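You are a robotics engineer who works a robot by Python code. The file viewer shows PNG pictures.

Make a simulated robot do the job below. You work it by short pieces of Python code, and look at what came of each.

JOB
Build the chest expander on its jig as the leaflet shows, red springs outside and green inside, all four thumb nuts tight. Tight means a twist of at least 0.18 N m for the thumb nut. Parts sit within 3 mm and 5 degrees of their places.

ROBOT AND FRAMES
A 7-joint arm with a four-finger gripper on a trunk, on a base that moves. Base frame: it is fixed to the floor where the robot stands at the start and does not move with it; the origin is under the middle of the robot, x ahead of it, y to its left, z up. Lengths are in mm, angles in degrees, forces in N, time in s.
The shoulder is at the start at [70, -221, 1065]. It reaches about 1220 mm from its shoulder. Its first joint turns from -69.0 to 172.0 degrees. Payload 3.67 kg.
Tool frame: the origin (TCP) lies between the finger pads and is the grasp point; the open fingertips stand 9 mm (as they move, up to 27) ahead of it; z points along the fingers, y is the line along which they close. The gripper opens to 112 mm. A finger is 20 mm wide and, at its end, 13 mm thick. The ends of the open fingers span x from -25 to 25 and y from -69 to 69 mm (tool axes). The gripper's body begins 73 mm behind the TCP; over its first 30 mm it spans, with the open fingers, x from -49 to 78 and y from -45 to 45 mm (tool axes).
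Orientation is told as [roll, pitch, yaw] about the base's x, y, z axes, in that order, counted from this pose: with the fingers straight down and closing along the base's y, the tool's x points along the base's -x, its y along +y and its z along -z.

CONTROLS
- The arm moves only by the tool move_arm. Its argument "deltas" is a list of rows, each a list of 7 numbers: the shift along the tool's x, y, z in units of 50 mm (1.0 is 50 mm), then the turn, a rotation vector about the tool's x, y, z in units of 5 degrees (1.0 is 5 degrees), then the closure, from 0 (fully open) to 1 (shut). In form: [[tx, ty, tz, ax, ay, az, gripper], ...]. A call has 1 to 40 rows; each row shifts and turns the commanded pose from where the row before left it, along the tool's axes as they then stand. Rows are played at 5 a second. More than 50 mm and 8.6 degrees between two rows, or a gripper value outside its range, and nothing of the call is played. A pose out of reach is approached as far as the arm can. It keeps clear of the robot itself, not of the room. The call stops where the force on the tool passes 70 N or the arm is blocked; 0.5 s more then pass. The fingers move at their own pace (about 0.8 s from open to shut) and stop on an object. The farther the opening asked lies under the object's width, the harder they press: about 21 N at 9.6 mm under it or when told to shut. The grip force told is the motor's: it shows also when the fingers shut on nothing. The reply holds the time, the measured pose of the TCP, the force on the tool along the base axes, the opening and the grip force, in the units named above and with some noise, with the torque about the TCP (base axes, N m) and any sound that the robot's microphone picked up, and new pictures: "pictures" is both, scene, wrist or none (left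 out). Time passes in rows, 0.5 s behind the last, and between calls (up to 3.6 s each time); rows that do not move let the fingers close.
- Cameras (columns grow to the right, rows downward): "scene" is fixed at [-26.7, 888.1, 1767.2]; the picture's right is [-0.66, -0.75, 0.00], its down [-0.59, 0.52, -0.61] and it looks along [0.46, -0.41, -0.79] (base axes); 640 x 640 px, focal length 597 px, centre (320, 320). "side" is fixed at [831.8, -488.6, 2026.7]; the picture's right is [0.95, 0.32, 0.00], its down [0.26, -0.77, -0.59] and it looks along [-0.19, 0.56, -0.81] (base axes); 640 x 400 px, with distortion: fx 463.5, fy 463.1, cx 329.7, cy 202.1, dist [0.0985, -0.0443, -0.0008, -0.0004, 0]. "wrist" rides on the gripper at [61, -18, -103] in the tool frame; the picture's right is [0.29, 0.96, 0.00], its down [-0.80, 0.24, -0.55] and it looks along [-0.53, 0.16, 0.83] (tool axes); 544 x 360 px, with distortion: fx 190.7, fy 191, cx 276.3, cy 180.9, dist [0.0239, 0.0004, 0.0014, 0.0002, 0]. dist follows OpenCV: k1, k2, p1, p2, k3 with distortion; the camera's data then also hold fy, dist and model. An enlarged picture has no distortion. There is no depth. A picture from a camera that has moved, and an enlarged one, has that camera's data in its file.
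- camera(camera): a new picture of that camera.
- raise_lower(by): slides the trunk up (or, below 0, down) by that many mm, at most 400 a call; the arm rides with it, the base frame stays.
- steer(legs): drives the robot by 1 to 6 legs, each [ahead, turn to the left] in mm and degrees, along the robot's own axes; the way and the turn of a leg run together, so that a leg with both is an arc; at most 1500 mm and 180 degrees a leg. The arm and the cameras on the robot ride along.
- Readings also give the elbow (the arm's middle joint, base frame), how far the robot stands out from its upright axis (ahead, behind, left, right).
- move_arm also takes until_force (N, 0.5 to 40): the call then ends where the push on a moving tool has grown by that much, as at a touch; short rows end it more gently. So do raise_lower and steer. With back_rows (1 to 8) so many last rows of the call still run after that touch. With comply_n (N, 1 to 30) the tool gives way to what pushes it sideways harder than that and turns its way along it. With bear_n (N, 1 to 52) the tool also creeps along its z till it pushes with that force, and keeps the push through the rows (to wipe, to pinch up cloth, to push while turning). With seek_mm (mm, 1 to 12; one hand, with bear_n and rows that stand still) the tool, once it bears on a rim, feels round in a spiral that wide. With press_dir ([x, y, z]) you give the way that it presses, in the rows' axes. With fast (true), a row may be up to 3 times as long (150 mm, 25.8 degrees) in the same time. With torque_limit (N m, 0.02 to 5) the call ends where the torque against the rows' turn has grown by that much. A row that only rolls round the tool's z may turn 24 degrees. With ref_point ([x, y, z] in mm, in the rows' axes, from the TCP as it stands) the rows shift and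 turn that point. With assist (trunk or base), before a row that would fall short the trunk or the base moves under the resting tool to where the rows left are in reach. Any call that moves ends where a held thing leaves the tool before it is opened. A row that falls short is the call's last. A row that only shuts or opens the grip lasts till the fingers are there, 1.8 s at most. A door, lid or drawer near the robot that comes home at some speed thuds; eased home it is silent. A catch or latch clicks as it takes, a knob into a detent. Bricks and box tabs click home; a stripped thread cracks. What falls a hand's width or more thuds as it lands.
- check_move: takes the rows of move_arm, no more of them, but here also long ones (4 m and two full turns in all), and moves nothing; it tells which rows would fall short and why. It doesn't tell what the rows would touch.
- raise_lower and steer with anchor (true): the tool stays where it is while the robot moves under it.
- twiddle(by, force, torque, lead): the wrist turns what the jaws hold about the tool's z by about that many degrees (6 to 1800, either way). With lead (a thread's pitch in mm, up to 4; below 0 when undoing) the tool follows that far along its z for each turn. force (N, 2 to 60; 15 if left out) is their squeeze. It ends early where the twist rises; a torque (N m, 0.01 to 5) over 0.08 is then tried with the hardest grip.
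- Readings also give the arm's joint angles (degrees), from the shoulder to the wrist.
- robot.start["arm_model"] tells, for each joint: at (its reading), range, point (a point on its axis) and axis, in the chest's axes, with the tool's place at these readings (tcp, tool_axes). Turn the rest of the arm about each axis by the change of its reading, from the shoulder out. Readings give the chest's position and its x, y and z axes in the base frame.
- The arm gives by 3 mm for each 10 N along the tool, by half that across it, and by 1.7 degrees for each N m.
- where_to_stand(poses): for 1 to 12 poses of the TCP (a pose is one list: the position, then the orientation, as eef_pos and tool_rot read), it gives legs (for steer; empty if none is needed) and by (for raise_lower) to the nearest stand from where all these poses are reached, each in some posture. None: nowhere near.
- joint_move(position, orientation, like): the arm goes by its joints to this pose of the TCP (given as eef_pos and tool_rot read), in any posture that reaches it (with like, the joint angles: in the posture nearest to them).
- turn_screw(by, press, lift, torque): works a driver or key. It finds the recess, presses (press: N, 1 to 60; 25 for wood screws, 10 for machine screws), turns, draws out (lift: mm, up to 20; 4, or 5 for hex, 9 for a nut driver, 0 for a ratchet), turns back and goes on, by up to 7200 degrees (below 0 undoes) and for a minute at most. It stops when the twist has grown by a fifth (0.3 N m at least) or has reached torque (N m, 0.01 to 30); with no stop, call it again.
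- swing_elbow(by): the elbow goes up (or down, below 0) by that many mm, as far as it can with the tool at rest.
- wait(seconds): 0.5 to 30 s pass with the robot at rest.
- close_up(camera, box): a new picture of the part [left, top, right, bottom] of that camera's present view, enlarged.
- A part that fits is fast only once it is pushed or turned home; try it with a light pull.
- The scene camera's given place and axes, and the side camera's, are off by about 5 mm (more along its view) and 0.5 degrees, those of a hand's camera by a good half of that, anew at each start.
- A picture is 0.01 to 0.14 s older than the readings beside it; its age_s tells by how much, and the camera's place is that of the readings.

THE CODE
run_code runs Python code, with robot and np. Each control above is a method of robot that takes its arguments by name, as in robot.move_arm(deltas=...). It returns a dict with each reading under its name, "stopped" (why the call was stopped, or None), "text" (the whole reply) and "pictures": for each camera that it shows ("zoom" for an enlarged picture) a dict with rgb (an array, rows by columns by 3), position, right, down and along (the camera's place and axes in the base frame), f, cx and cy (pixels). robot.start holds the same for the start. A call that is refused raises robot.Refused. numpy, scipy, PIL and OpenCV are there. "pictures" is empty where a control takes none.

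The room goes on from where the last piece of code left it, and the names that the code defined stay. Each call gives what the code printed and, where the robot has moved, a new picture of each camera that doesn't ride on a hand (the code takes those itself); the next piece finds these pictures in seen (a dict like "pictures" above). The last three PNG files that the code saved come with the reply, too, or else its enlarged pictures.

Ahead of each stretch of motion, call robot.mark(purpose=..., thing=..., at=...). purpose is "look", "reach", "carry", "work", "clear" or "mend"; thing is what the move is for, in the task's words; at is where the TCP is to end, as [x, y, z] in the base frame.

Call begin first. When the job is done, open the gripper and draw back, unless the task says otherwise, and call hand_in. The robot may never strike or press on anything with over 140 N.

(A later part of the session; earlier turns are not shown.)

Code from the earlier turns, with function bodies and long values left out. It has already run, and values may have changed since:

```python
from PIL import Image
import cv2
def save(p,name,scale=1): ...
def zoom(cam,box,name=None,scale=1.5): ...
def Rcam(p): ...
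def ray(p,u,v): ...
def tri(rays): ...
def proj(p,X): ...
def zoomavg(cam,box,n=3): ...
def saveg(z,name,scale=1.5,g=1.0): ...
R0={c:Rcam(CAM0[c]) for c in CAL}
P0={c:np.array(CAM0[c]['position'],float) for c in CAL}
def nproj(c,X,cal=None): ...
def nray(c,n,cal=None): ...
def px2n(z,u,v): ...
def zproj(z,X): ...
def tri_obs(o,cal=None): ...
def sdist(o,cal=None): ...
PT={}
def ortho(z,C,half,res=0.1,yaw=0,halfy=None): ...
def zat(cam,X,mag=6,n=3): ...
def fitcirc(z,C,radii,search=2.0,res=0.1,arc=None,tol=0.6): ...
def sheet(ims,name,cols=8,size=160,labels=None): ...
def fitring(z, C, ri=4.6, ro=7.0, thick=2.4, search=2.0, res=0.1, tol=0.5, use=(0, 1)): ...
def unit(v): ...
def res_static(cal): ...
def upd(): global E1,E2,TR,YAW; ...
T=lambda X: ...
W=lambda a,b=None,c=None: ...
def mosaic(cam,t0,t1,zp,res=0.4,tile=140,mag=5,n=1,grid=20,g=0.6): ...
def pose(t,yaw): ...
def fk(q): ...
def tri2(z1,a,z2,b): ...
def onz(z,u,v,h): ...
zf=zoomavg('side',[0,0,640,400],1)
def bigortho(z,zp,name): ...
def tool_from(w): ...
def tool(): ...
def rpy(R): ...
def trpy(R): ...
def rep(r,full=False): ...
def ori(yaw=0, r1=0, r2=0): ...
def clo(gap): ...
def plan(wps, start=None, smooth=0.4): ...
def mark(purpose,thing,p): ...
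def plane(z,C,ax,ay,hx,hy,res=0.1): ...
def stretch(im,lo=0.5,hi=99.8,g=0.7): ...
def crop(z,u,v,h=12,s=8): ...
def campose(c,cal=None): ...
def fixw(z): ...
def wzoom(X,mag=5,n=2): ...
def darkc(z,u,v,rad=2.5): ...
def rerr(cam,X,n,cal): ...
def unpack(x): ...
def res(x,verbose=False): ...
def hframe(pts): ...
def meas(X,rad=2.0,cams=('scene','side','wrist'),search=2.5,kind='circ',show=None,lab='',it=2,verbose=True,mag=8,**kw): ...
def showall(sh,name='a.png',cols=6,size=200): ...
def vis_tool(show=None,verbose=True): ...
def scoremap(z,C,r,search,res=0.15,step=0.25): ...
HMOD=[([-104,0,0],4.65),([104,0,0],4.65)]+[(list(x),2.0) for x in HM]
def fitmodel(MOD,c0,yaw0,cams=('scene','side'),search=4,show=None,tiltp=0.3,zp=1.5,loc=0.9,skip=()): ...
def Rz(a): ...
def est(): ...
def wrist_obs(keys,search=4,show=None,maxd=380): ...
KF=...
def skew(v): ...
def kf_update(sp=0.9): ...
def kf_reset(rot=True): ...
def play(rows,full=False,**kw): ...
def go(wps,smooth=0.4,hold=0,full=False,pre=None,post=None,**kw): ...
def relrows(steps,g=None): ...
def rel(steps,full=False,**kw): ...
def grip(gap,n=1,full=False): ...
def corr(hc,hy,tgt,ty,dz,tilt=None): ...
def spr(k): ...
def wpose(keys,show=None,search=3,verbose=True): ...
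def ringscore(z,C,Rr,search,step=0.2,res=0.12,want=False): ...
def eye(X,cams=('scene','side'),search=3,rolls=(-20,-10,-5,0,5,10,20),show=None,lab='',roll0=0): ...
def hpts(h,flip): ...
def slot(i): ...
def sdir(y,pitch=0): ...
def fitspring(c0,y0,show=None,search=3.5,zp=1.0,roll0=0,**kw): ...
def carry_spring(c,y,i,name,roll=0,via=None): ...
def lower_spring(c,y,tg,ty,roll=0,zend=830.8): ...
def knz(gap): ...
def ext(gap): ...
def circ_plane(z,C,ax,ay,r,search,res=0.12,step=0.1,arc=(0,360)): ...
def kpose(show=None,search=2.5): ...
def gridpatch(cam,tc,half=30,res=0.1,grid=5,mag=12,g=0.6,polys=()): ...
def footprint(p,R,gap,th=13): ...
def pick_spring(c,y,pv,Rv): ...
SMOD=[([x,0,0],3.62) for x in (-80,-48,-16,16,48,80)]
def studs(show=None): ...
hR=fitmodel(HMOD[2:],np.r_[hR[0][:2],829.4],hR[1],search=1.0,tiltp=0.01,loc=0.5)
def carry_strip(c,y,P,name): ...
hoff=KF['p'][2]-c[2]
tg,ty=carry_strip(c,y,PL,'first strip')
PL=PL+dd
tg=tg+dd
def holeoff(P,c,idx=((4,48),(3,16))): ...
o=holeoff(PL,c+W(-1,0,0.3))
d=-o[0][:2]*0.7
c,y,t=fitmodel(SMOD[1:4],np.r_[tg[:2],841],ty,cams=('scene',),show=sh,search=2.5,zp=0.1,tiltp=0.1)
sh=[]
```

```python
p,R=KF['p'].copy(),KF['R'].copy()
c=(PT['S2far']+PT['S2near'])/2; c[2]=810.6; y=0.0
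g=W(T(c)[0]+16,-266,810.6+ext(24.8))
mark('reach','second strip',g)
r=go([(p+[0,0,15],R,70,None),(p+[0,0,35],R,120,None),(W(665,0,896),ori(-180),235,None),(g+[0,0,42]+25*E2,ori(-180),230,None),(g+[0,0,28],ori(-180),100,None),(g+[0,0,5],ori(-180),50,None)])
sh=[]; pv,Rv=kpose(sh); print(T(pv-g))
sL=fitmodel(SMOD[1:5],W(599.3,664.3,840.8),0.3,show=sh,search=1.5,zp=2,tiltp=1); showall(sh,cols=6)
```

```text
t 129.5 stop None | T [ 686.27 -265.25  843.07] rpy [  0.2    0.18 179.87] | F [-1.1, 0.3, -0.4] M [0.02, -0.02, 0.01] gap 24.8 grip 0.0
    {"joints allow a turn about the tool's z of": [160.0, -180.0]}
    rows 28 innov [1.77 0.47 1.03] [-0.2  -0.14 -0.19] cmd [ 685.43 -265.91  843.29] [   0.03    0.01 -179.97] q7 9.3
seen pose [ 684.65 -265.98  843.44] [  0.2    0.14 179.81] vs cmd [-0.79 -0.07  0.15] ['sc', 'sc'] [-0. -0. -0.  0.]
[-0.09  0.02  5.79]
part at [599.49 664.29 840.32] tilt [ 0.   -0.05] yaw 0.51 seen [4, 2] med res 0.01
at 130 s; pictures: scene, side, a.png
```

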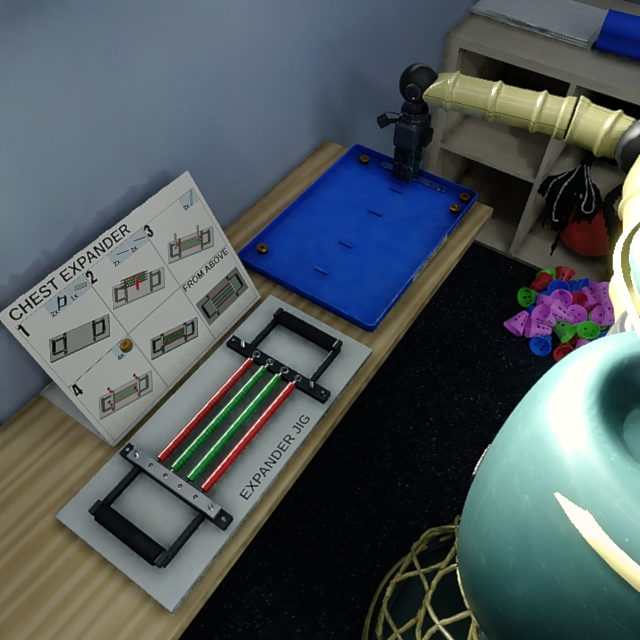

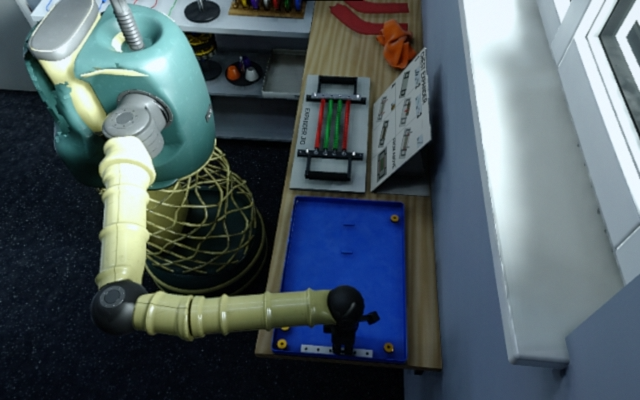

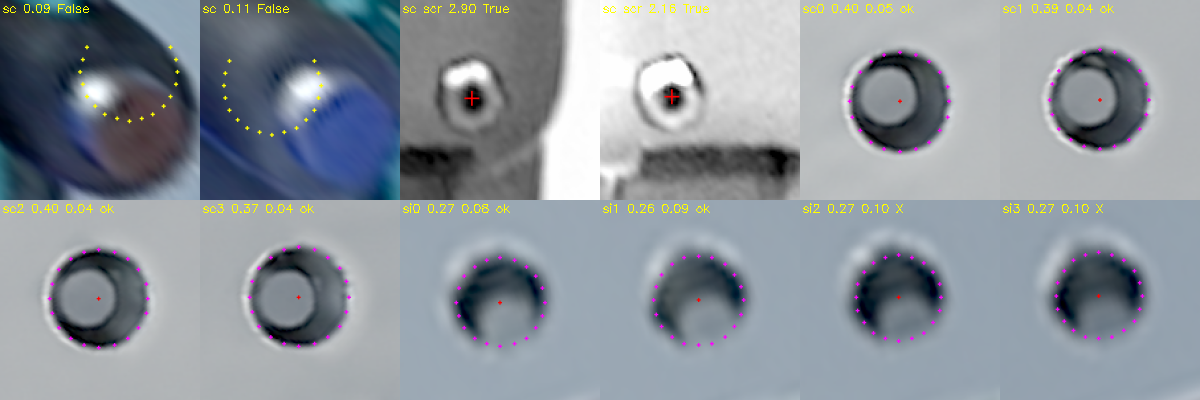

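```python
mark('work','second strip, off the tray wall',g+17*E2)
r=rel([([0,0,-3],),([0,0,-2.5],),([0,0,-1.5],)],until_force=4)
r=rel([([0,1.5,0],)]+[([0,3.5,0],)]*4+[([0,1.5,0],)],bear_n=5,full=True)
M=mosaic('side',(500,-310),(860,-190),810.6,0.3,tile=120,mag=6); Image.fromarray(M).save('a.png')
```

```text
t 130.8 stop stopped in row 3: the force on the tool changed by as much as was asked; the commanded pose now lies on the row's line, as far along as the tool got | T [ 685.56 -266.27  838.47] rpy [  0.26   0.11 179.98] | F [0.5, 0.2, 2.0] M [-0.07, -0.03, 0.02] gap 24.8 grip 0.0
    {"joints allow a turn about the tool's z of": [160.0, -180.0], 'stopped in row 3': "the force on the tool changed by as much as was asked; the commanded pose now lies on the row's line, as far along as the tool got"}
    rows 3 innov [0.06 0.14 1.7 ] [-0.26 -0.09 -0.17] cmd [ 685.42 -265.89  838.72] [   0.04    0.02 -179.97] q7 8.8
t: 132.3
eef_pos: [725.5, -76.2, 838.2]
tool_rot: [0.4, 0.2, -166.0]
ft_force: [0.8, -1.9, 6.4]
moment: [-0.19, 0.05, 0.03]
finger_gap: 25.2
grasp_force: 0.7
joint angles: [92.0, 77.6, 86.4, 89.1, 90.0, 88.4, 10.9]
elbow: [275.1, -242.4, 1076.4]
joints allow a turn about the tool's z of: [160.0, -180.0]
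trunk travel left (down, up): [-519.0, 321.0]
robot x, y, heading: [-109.5, 414.0, 13.3]
stands out: [782.0, 280.0, 300.0, 792.0]
chest position: [-106.1, 410.0, 1070.7]
chest axes: [[0.9729, 0.2313, 0.0001], [-0.2313, 0.9729, 0.0005], [0.0001, -0.0005, 1.0]]
    rows 6 innov [-0.89 -1.49 -0.13] [-0.4  -0.11 -0.13] cmd [ 685.17 -249.12  838.59] [   0.05    0.02 -179.99] q7 10.9
at 132 s; pictures: scene, side, a.png
```

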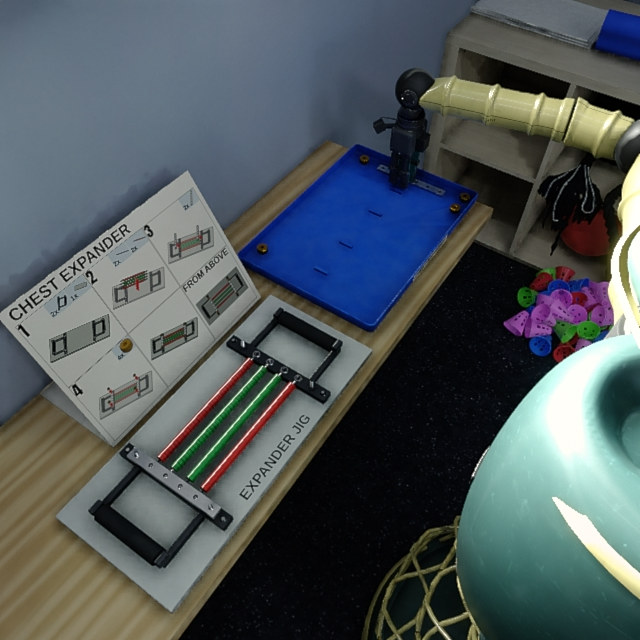

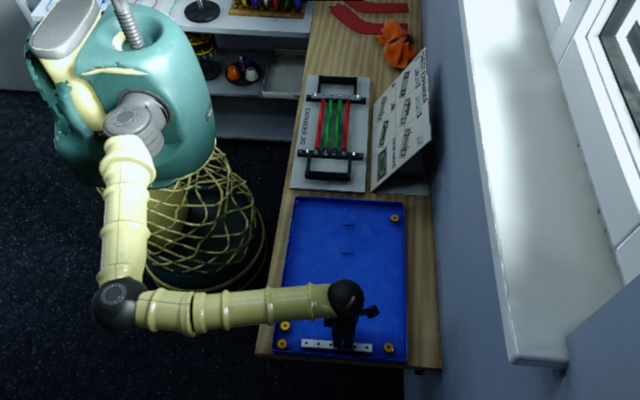

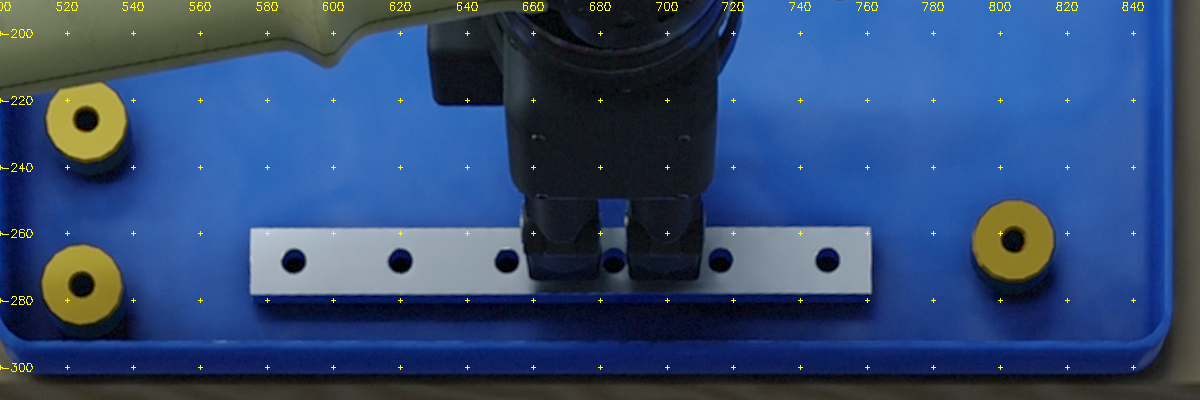

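```python
c,y,t=fitmodel(SMOD,W(668.5,-268,810.8),0.1,search=2,zp=0.1,tiltp=0.01)
g=np.r_[c[:2],832.6]+16*E1
mark('reach','second strip',g)
d=T(g-KF['p'])
r=rel([([0,-0.5,4.5],),([d[0]/2,d[1]*0.45,1.5],[0,0,y-180-trpy(KF['R'])[2] if trpy(KF['R'])[2]<0 else y+180-trpy(KF['R'])[2]]),([d[0]/2,d[1]*0.55+0.5,-1],)])
kf_reset(False)
pv,Rv=kpose(); c,y,t=fitmodel(SMOD,c,y,search=1.5,zp=0.1,tiltp=0.01); g=np.r_[c[:2],832.6]+16*E1; d=T(g-pv); print(d)
if abs(d[1])<2.5:
    r=rel([([d[0],d[1],-2],),([0,0,(d[2]+2)*0.5],),([0,0,(d[2]+2)*0.5],)],until_force=3)
    if not r['stopped']:
        r=grip(0); pv,Rv=kpose()
        c,y,t=fitmodel(SMOD,c,y,search=1.5,zp=0.2)
saveg(wzoom(c+16*E1,2.5,1),'c.png',2,0.7)
```

```text
part at [ 667.95 -267.9   810.4 ] tilt [ 0. -0.] yaw 0.12 seen [3, 6] med res 0.05
t 134.0 stop None | T [ 683.3  -266.72  842.3 ] rpy [ -0.02  -0.37 179.96] | F [-0.1, -0.3, 0.1] M [0.01, 0.04, 0.01] gap 25.0 grip 0.0
    {"joints allow a turn about the tool's z of": [160.0, -180.0]}
    rows 3 innov [-0.08  0.7  -1.14] [ 0.06  0.36 -0.21] cmd [ 683.9  -267.8   843.01] [   0.05    0.   -179.89] q7 9.2
seen pose [ 684.02 -267.03  842.15] [ -0.01  -0.34 179.9 ] vs cmd [ 0.16  0.17 -0.3 ] ['sc', 'sc', 'sc'] [ 0.2 -1.  -0.1  0.1 -0.1  0.1]
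part at [ 667.97 -267.9   810.4 ] tilt [ 0. -0.] yaw 0.11 seen [4, 6] med res 0.09
[-0.06 -0.87 -9.55]
t 135.1 stop None | T [ 682.76 -267.38  832.92] rpy [  0.    -0.39 179.88] | F [-0.5, -0.8, 0.4] M [-0.01, 0.01, 0.0] gap 25.0 grip 0.0
    {"joints allow a turn about the tool's z of": [160.0, -180.0]}
    rows 3 innov [-0.37  0.53  0.26] [ 0.1   0.35 -0.25] cmd [ 683.61 -267.81  833.03] [   0.05   -0.02 -179.9 ] q7 8.6
t 136.5 stop None | T [ 683.06 -266.84  833.11] rpy [ -0.05  -0.4  179.88] | F [-0.5, -0.6, -0.7] M [-0.05, -0.03, 0.0] gap 20.1 grip 20.9
    {'mean force': [-0.02, 0.03, 0.25], "joints allow a turn about the tool's z of": [160.0, -180.0]}
    rows 1 innov [-0.14  0.92  0.12] [ 0.12  0.33 -0.24] cmd [ 683.57 -267.49  833.07] [   0.04   -0.04 -179.91] q7 9.0
seen pose [ 683.85 -266.86  832.86] [ -0.08  -0.35 179.86] vs cmd [ 0.28  0.63 -0.21] ['sc', 'sc', 'sc'] [ 0.3 -1.  -0.1  0.1 -0.1  0.1]
part at [ 668.03 -266.72  810.72] tilt [-0.   -0.03] yaw -0.11 seen [3, 5] med res 0.04
at 137 s; pictures: scene, side, c.png
```

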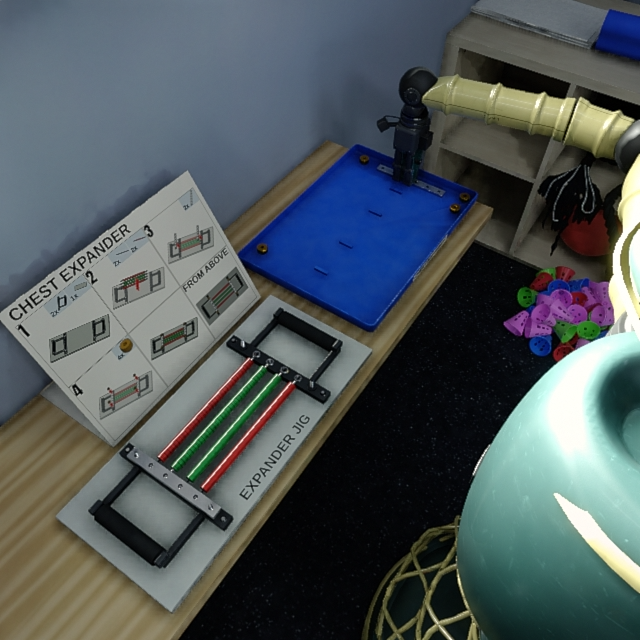

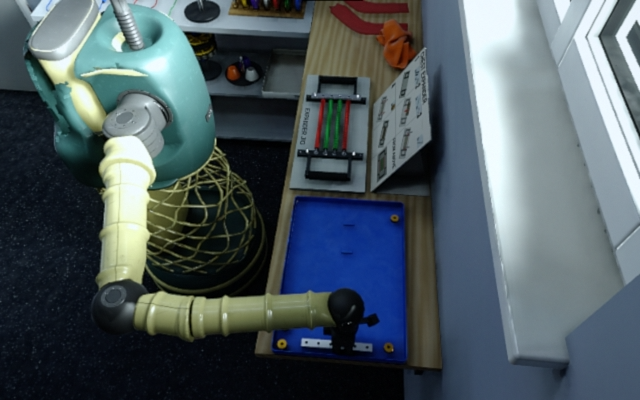

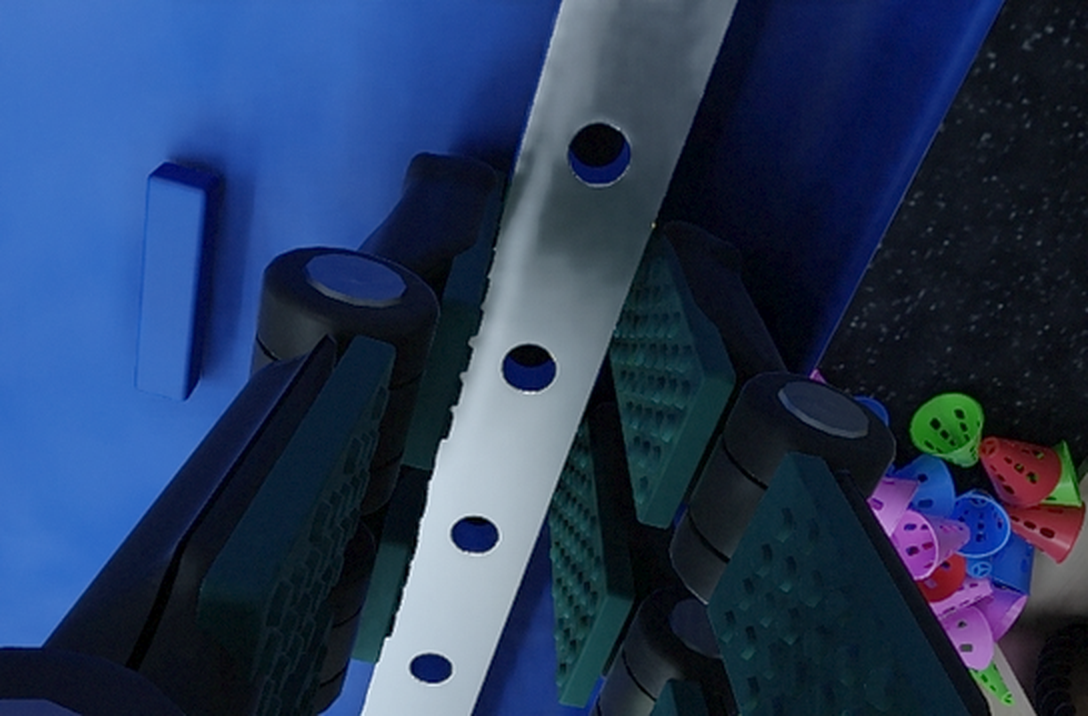

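```python
hR=fitmodel(HMOD[2:],np.r_[hR[0][:2],829.4],hR[1],search=1.0,tiltp=0.01,loc=0.5); PR=hpts(hR,False)
hoff=KF['p'][2]-c[2]
tg,ty=carry_strip(c,y,PR,'second strip')
sh=[]; c,y,t=fitmodel(SMOD,np.r_[tg[:2],KF['p'][2]-hoff-0.3],ty,show=sh,search=3,zp=0.4,tiltp=0.1); pv,Rv=kpose(); showall(sh,cols=6,size=200); print('off',T(c-tg),y-ty)
```

```text
part at [598.88 384.53 829.35] tilt [-0. -0.] yaw -0.05 seen [6, 6] med res 0.07
t 141.9 stop None | T [611.66 383.74 887.26] rpy [   0.22   -0.28 -179.69] | F [-0.4, 0.1, -1.1] M [0.01, 0.0, -0.02] gap 20.1 grip 20.7
    {"joints allow a turn about the tool's z of": [90.0, -250.0]}
    rows 21 innov [-2.35 -0.17  0.19] [-0.12  0.19  0.12] cmd [613.44 383.69 887.64] [   0.04   -0.05 -179.8 ] q7 80.4
part at [596.47 383.93 865.  ] tilt [ 0.   -0.21] yaw 0.34 seen [6, 3] med res 0.07
seen pose [612.05 384.08 887.3 ] [   0.16   -0.24 -179.72] vs cmd [-1.39  0.39 -0.34] ['sc', 'sc', 'sc', 'sc', 'si'] [ 0.4 -0.5 -0.2  0.2 -0.  -0.  -0.  -0.  -0.   0. ]
off [-2.41 -0.6  -0.25] 0.3853822025630639
at 142 s; pictures: scene, side, a.png
```

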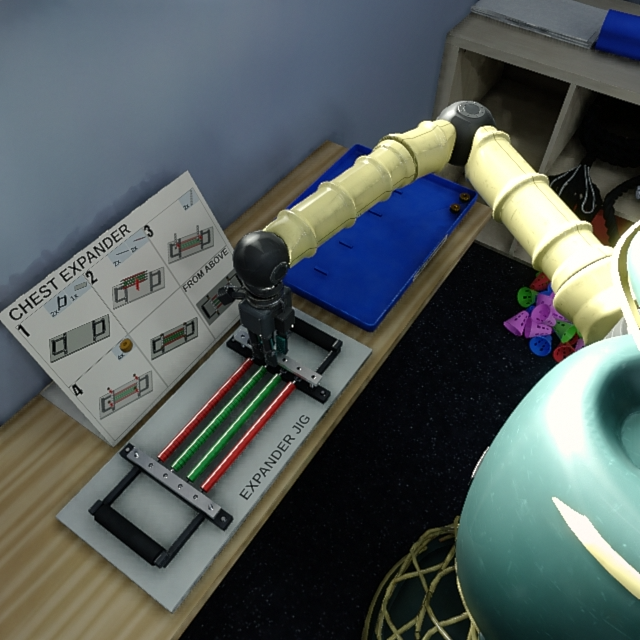

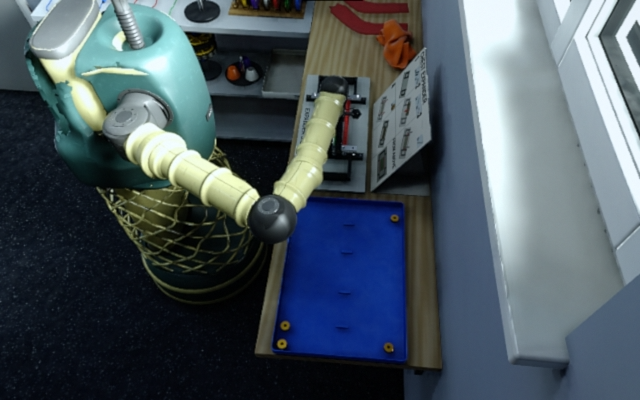

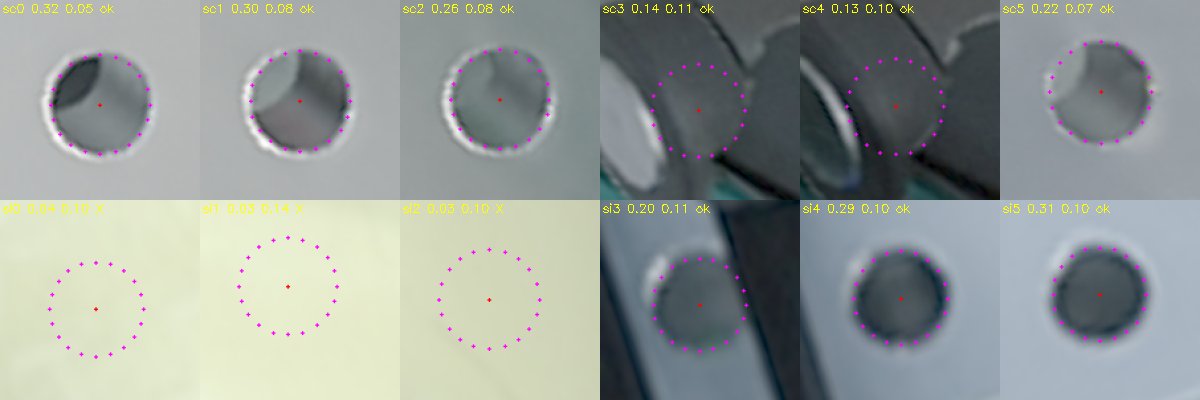

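```python
SK=[('scene',3),('scene',4)]
r=rel([corr(c,y,tg,ty,-3.5,tilt=[0,-0.15])])
c,y,t=fitmodel(SMOD,np.r_[tg[:2],c[2]-3.5],ty,search=2,zp=0.4,tiltp=0.1,skip=SK); print('off',T(c-tg),y-ty)
if np.linalg.norm((c-tg)[:2])<1.3:
    n=c[2]-848.5-2
    d,w=corr(c,y,tg,ty,-2); d[:2]*=0.7
    r=rel([(d,w*0.7)]+[([0,0,-n/3],)]*3,until_force=4)
    c,y,t=fitmodel(SMOD[1:5],np.r_[tg[:2],KF['p'][2]-hoff-0.3],ty,search=2,zp=0.5,tiltp=0.1,skip=[('scene',2),('scene',3)]); print('off',T(c-tg),y-ty)
    o=holeoff(PR,c,((4,48),))
saveg(wzoom(c+30*E1,2.2,1),'c.png',2,0.7); saveg(zat('scene',c,5,1),'b.png',1.5,0.7)
```

```text
t 142.5 stop None | T [615.27 385.43 882.92] rpy [  0.18  -0.34 179.8 ] | F [0.3, -0.4, -0.7] M [-0.01, 0.03, 0.01] gap 20.1 grip 21.0
    {"joints allow a turn about the tool's z of": [90.0, -250.0]}
    rows 1 innov [-0.26  1.16 -0.53] [-0.1   0.17 -0.04] cmd [615.84 384.46 883.96] [  0.05  -0.21 179.81] q7 80.7
part at [599.76 384.99 861.8 ] tilt [-0.   -0.07] yaw -0.19 seen [4, 3] med res 0.03
off [ 0.89  0.47 -3.45] -0.1431024219938993
t 143.8 stop None | T [615.05 385.34 871.12] rpy [  0.23  -0.23 179.8 ] | F [0.9, 0.1, -0.4] M [-0.01, 0.0, 0.0] gap 20.1 grip 20.8
    {"joints allow a turn about the tool's z of": [90.0, -250.0]}
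    rows 4 innov [ 0.22  0.8  -0.35] [-0.11  0.05 -0.14] cmd [615.3  384.32 870.56] [  0.06  -0.22 179.91] q7 80.9
part at [599.08 385.03 848.1 ] tilt [ 0.   -0.06] yaw 0.24 seen [2, 2] med res 0.06
off [  0.2    0.5  -17.15] 0.2881893460508069
hole - pin [[1.69 1.09 9.5 ]]
at 144 s; pictures: scene, side, c.png, b.png
```

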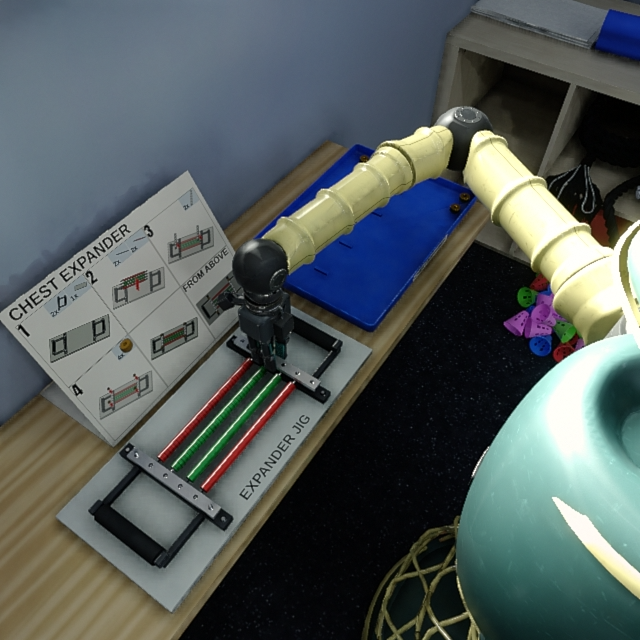

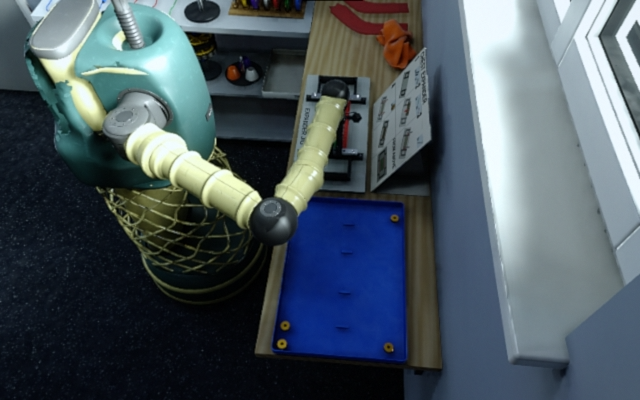

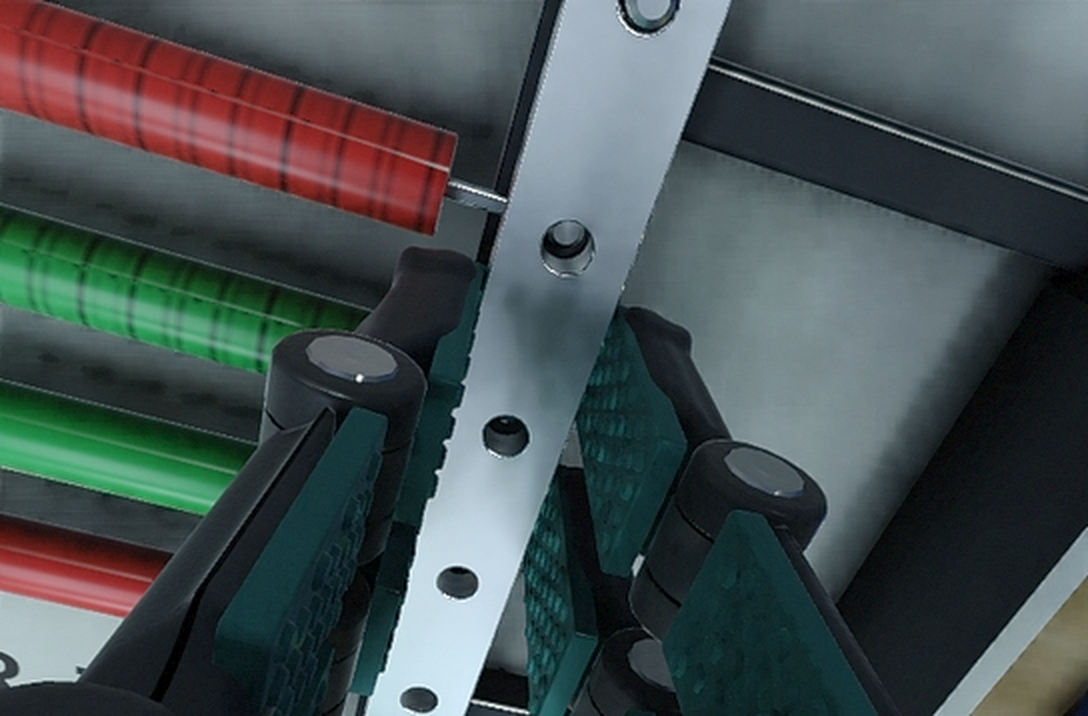

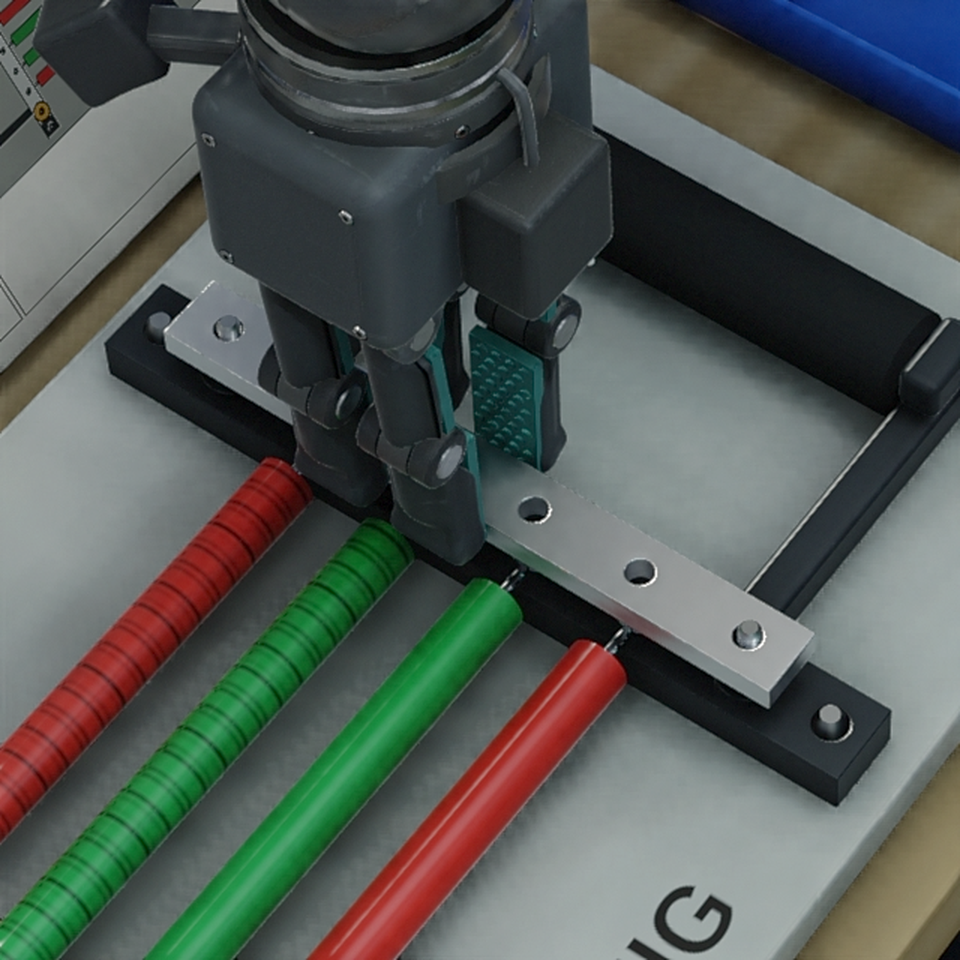

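```python
r=rel([([-0.15,-0.4,-1.5],),([0,0,-2],),([0,0,-1.8],)],until_force=4)
c,y,t=fitmodel(SMOD[1:5],np.r_[tg[:2],KF['p'][2]-hoff-0.3],ty,search=2,zp=0.5,tiltp=0.1,skip=[('scene',2),('scene',3)]); print('off',T(c-tg),y-ty)
if c[2]<844.3:
    mark('clear','second strip',KF['p']+[0,0,40])
    r=rel([([0,0,0.5],None,clo(25)),([0,0,0],)])
    c,y,t=fitmodel(SMOD[1:5],np.r_[tg[:2],840.6],ty,search=2,zp=1.5,tiltp=0.1,skip=[('scene',2),('scene',3)]); print('off',T(c-tg),y-ty)
saveg(wzoom(c+30*E1,2.2,1),'c.png',2,0.7); saveg(zat('scene',c,5,1),'b.png',1.5,0.7)
saveg(zoomavg('scene',[85,325,175,415],2),'a.png',1.5,0.8)
```

```text
t 144.7 stop None | T [615.25 384.32 865.1 ] rpy [  0.12  -0.25 179.83] | F [-0.9, -0.6, -0.2] M [0.02, 0.02, 0.01] gap 20.1 grip 20.9
    {"joints allow a turn about the tool's z of": [90.0, -250.0]}
    rows 3 innov [ 0.52 -0.23 -0.1 ] [-0.05  0.11 -0.12] cmd [615.27 383.88 865.23] [  0.06  -0.22 179.9 ] q7 80.7
part at [599.43 384.05 843.03] tilt [ 0.   -0.03] yaw 0.0 seen [2, 2] med res 0.04
off [  0.55  -0.48 -22.21] 0.048049973134070376
t 145.7 stop None | T [615.39 383.7  864.93] rpy [  0.15  -0.26 179.84] | F [0.1, -0.5, 0.6] M [0.01, -0.01, -0.01] gap 24.2 grip 0.0
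    {"joints allow a turn about the tool's z of": [90.0, -250.0]}
    rows 2 innov [ 0.55 -0.77 -0.77] [-0.06  0.11 -0.05] cmd [615.38 383.75 865.58] [  0.07  -0.23 179.89] q7 80.6
part at [599.48 383.9  840.52] tilt [-0.   -0.01] yaw -0.07 seen [2, 2] med res 0.02
off [  0.6   -0.62 -24.73] -0.026633996854723528
at 146 s; pictures: scene, side, c.png, b.png, a.png
```

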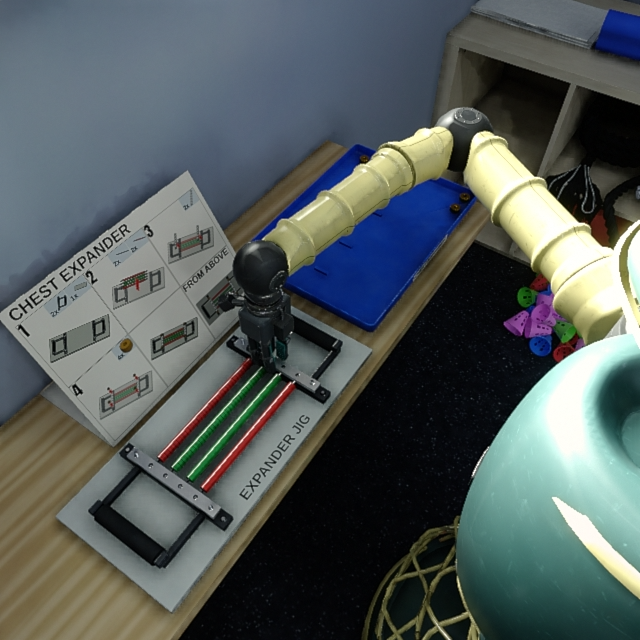

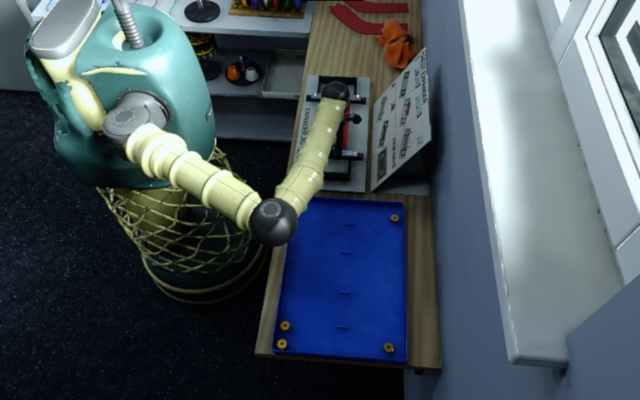

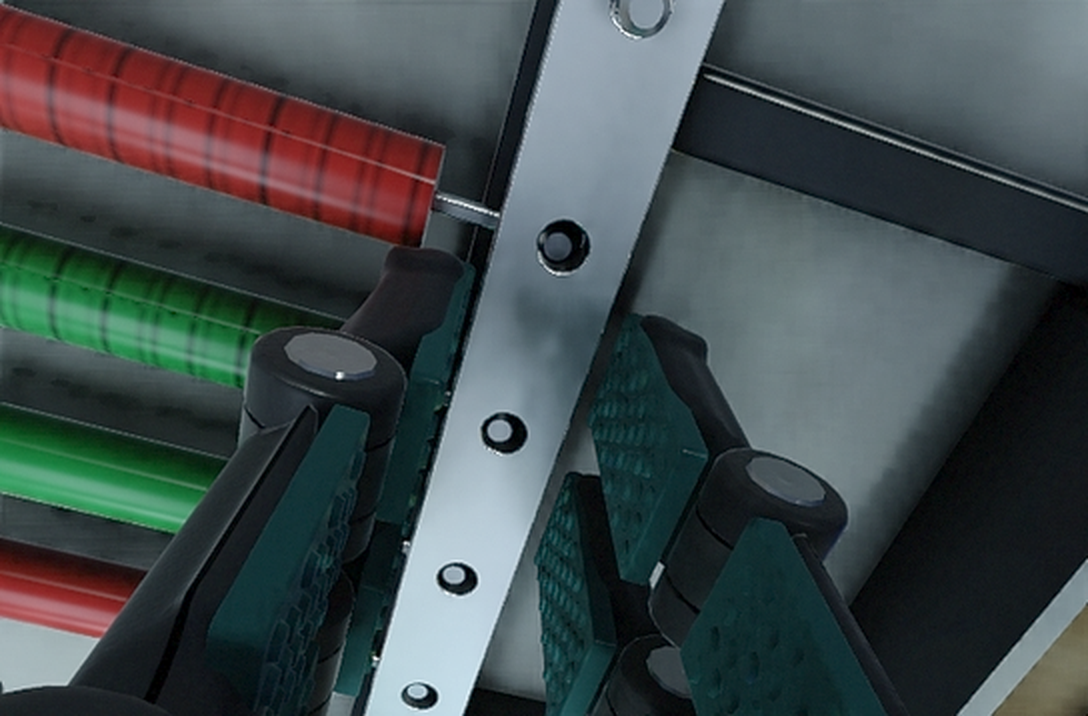

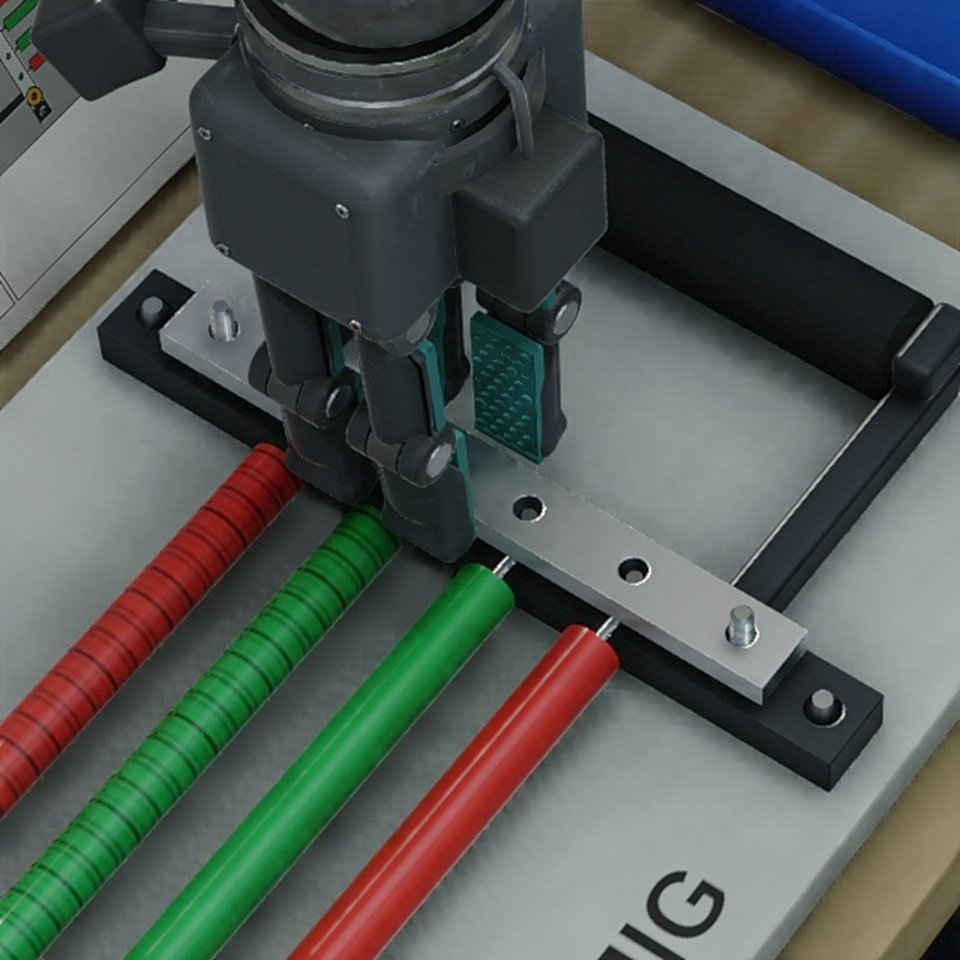

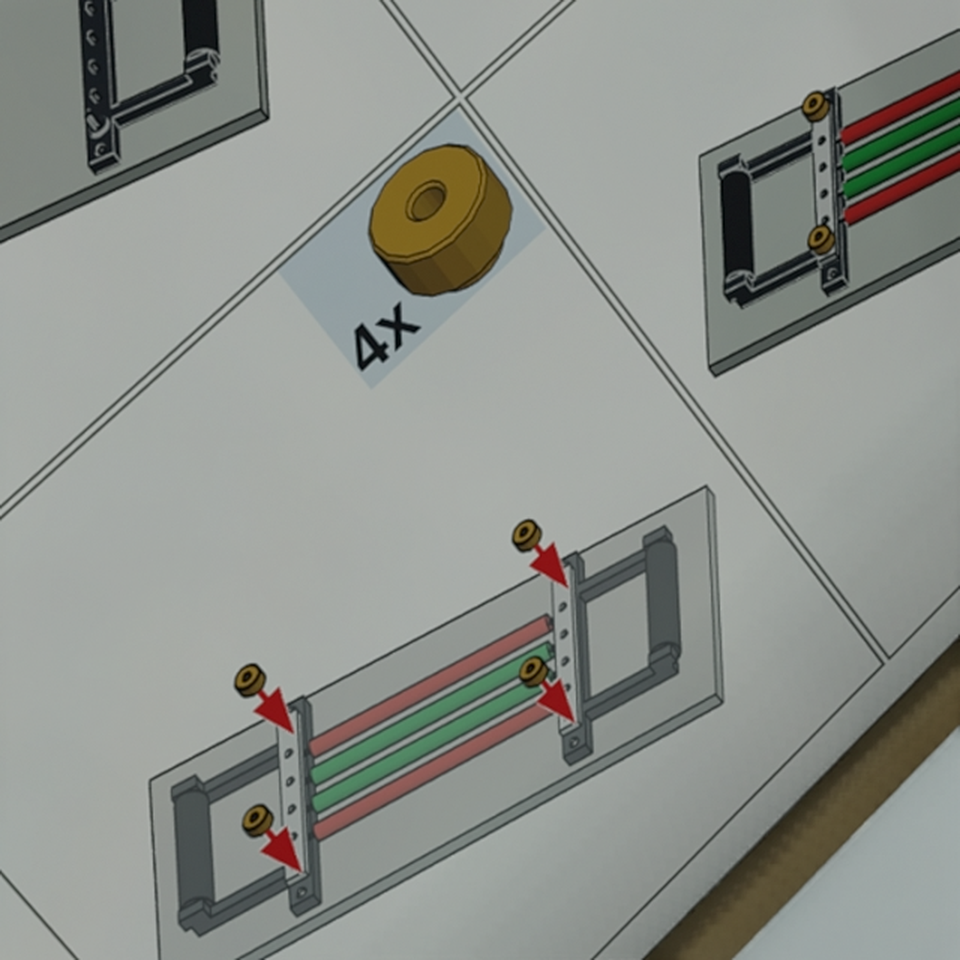

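```python
o,dv=nray('side',px2n(zf,*proj(zf,P0['side']+R0['side']@np.array([(567-329.7)/463.5/1.03,(365-202.1)/463.1/1.03,1])*500)[0]))
print('sill',T(o+dv*(940-T(o)[0])/T(dv)[0]))
p,R=KF['p'].copy(),KF['R'].copy()
ZN=836.0
g=np.r_[PT['nut1'][:2],ZN]
mark('reach','first thumb nut',g)
h=g-1.8*E1
wps=[(p+[0,0,15],R,70,None),(p+[0,0,32],R,120,None),(W(700,240,898),ori(-90),230,clo(32)),(h+[0,0,42],ori(0),230,None),(h+[0,0,22],ori(0),50,None)]
rows,path,end=plan(wps,(p,R)); print(len(rows),robot.check_move(deltas=rows)['text'])
r=go(wps)
sh=[]; pv,Rv=kpose(sh); print(T(pv-g)); showall(sh,'b.png',cols=6)
fp=footprint(pv,Rv,32)
A=[gridpatch(cam,[820,142,826.5],half=40,res=0.14,mag=8,polys=fp) for cam in ('scene','side')]
Image.fromarray(np.hstack(A)).save('a.png'); saveg(wzoom(PT['nut1'],2.5,1),'c.png',2,0.7)
```

```text
sill [ 940.   -493.42 1479.39]
30 every row is in reach
t 152.1 stop None | T [819.91 138.73 855.79] rpy [-0.16  0.05 -0.13] | F [0.3, 0.1, -0.7] M [0.0, -0.03, -0.01] gap 31.6 grip 0.1
    {"joints allow a turn about the tool's z of": [310.0, -30.0]}
    rows 30 innov [ 0.36 -2.75 -1.5 ] [-0.13  0.08 -0.14] cmd [818.99 141.36 857.69] [-0.    0.02 -0.02] q7 -137.0
seen pose [818.45 140.18 856.51] [-0.13  0.08 -0.14] vs cmd [-0.54 -1.18 -1.18] ['sc', 'sc', 'sc', 'sc', 'si', 'si'] [-0.2  0.1  0.1 -0.2 -0.  -0.  -0.   0.  -0.   0.  -0.   0. ]
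[-2.32 -1.69 20.51]
at 152 s; pictures: scene, side, b.png, a.png, c.png
```

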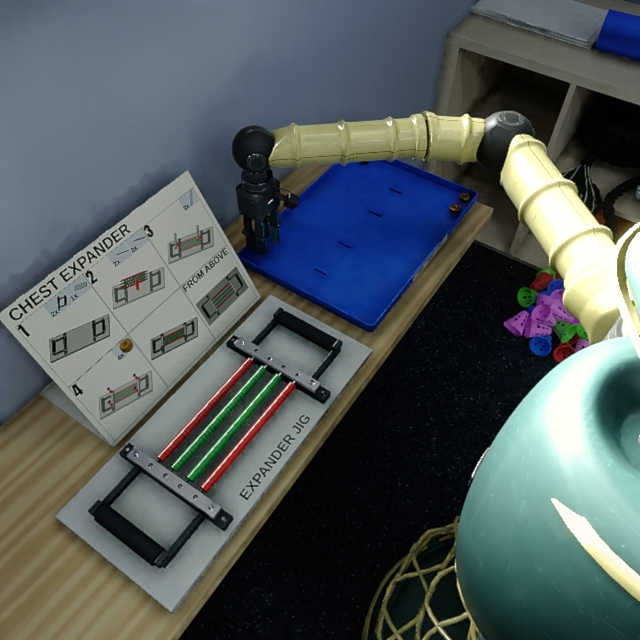

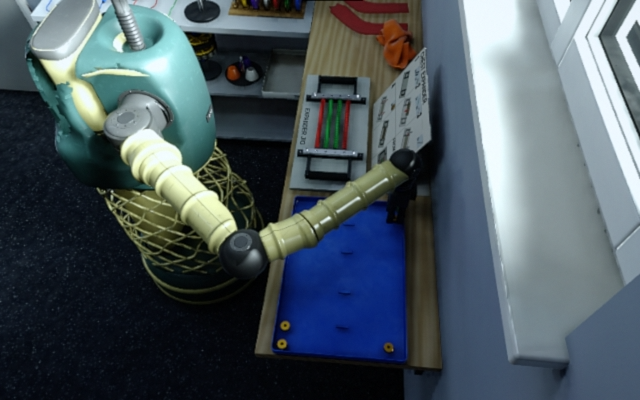

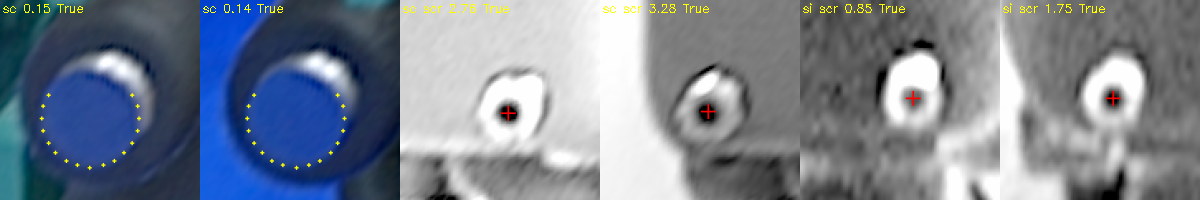

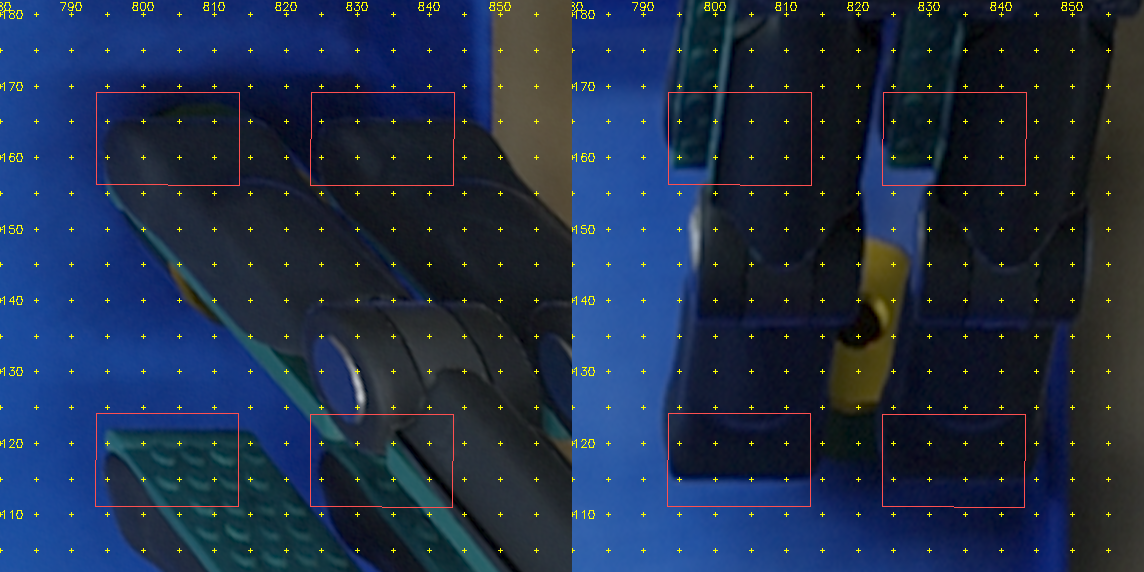

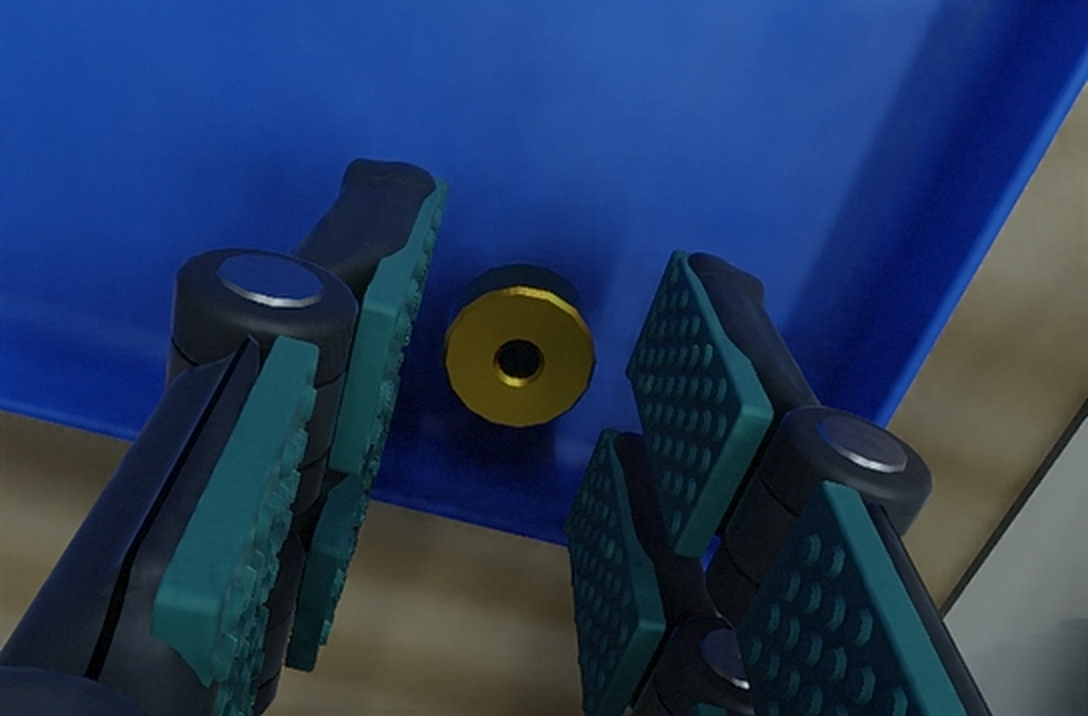

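```python
def nut_in_hand(zt,show=None,search=3,xy=(0,0)):
    # nut's top face in tool axes, seen by the wrist camera; zt: assumed tool z of its top
    p,R=tool(); X=p+R@np.array([xy[0],xy[1],zt]); z=wzoom(X,6,2)
    f=fitcirc(z,X,[4.0],search=search,tol=0.4); f2=fitcirc(z,f['X'],[11.1],search=0.6,tol=0.5)
    if show is not None: show+= [(f['vis'],'hole'),(f2['vis'],'top')]
    a,b=(f['X']-p)@R,(f2['X']-p)@R
    print('nut in hand',a,f['r'],b,f2['r']); return a
sh=[]; nut_in_hand(pv[2]-PT['nut1'][2],sh,4); print((PT['nut1']-pv)@Rv)
d=T(g-pv)
r=rel([([0.3,d[1]*0.8,-5],),([0.5,0,-5],),([0.7,0,-5],),([0.4,0,d[2]+15],)],until_force=3)
pv,Rv=kpose(); print((PT['nut1']-pv)@Rv); a=nut_in_hand(pv[2]-PT['nut1'][2],sh)
showall(sh,cols=4,size=280)
```

```text
nut in hand [-2.48  1.52 36.53] [4.12] [-2.51  1.54 36.53] [11.58]
[-2.37  1.78 36.53]
t 153.4 stop None | T [821.66 141.63 835.39] rpy [-0.06 -0.   -0.2 ] | F [-0.6, 0.0, -0.5] M [-0.02, -0.02, -0.03] gap 31.6 grip 0.0
    {"joints allow a turn about the tool's z of": [310.0, -30.0]}
    rows 4 innov [ 1.01 -1.38 -1.39] [-0.08  0.03 -0.16] cmd [821.04 142.47 836.93] [-0.    0.03 -0.03] q7 -137.0
seen pose [820.97 142.4  836.26] [-0.08  0.05 -0.18] vs cmd [-0.07 -0.07 -0.68] ['sc', 'sc', 'sc', 'sc', 'si', 'si'] [-0.3  0.2  0.1 -0.2 -0.  -0.  -0.  -0.  -0.   0.  -0.1  0. ]
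[ 0.18 -0.51 16.29]
nut in hand [ 0.12 -0.53 16.29] [4.12] [ 0.09 -0.52 16.29] [11.58]
at 153 s; pictures: scene, side, a.png
```

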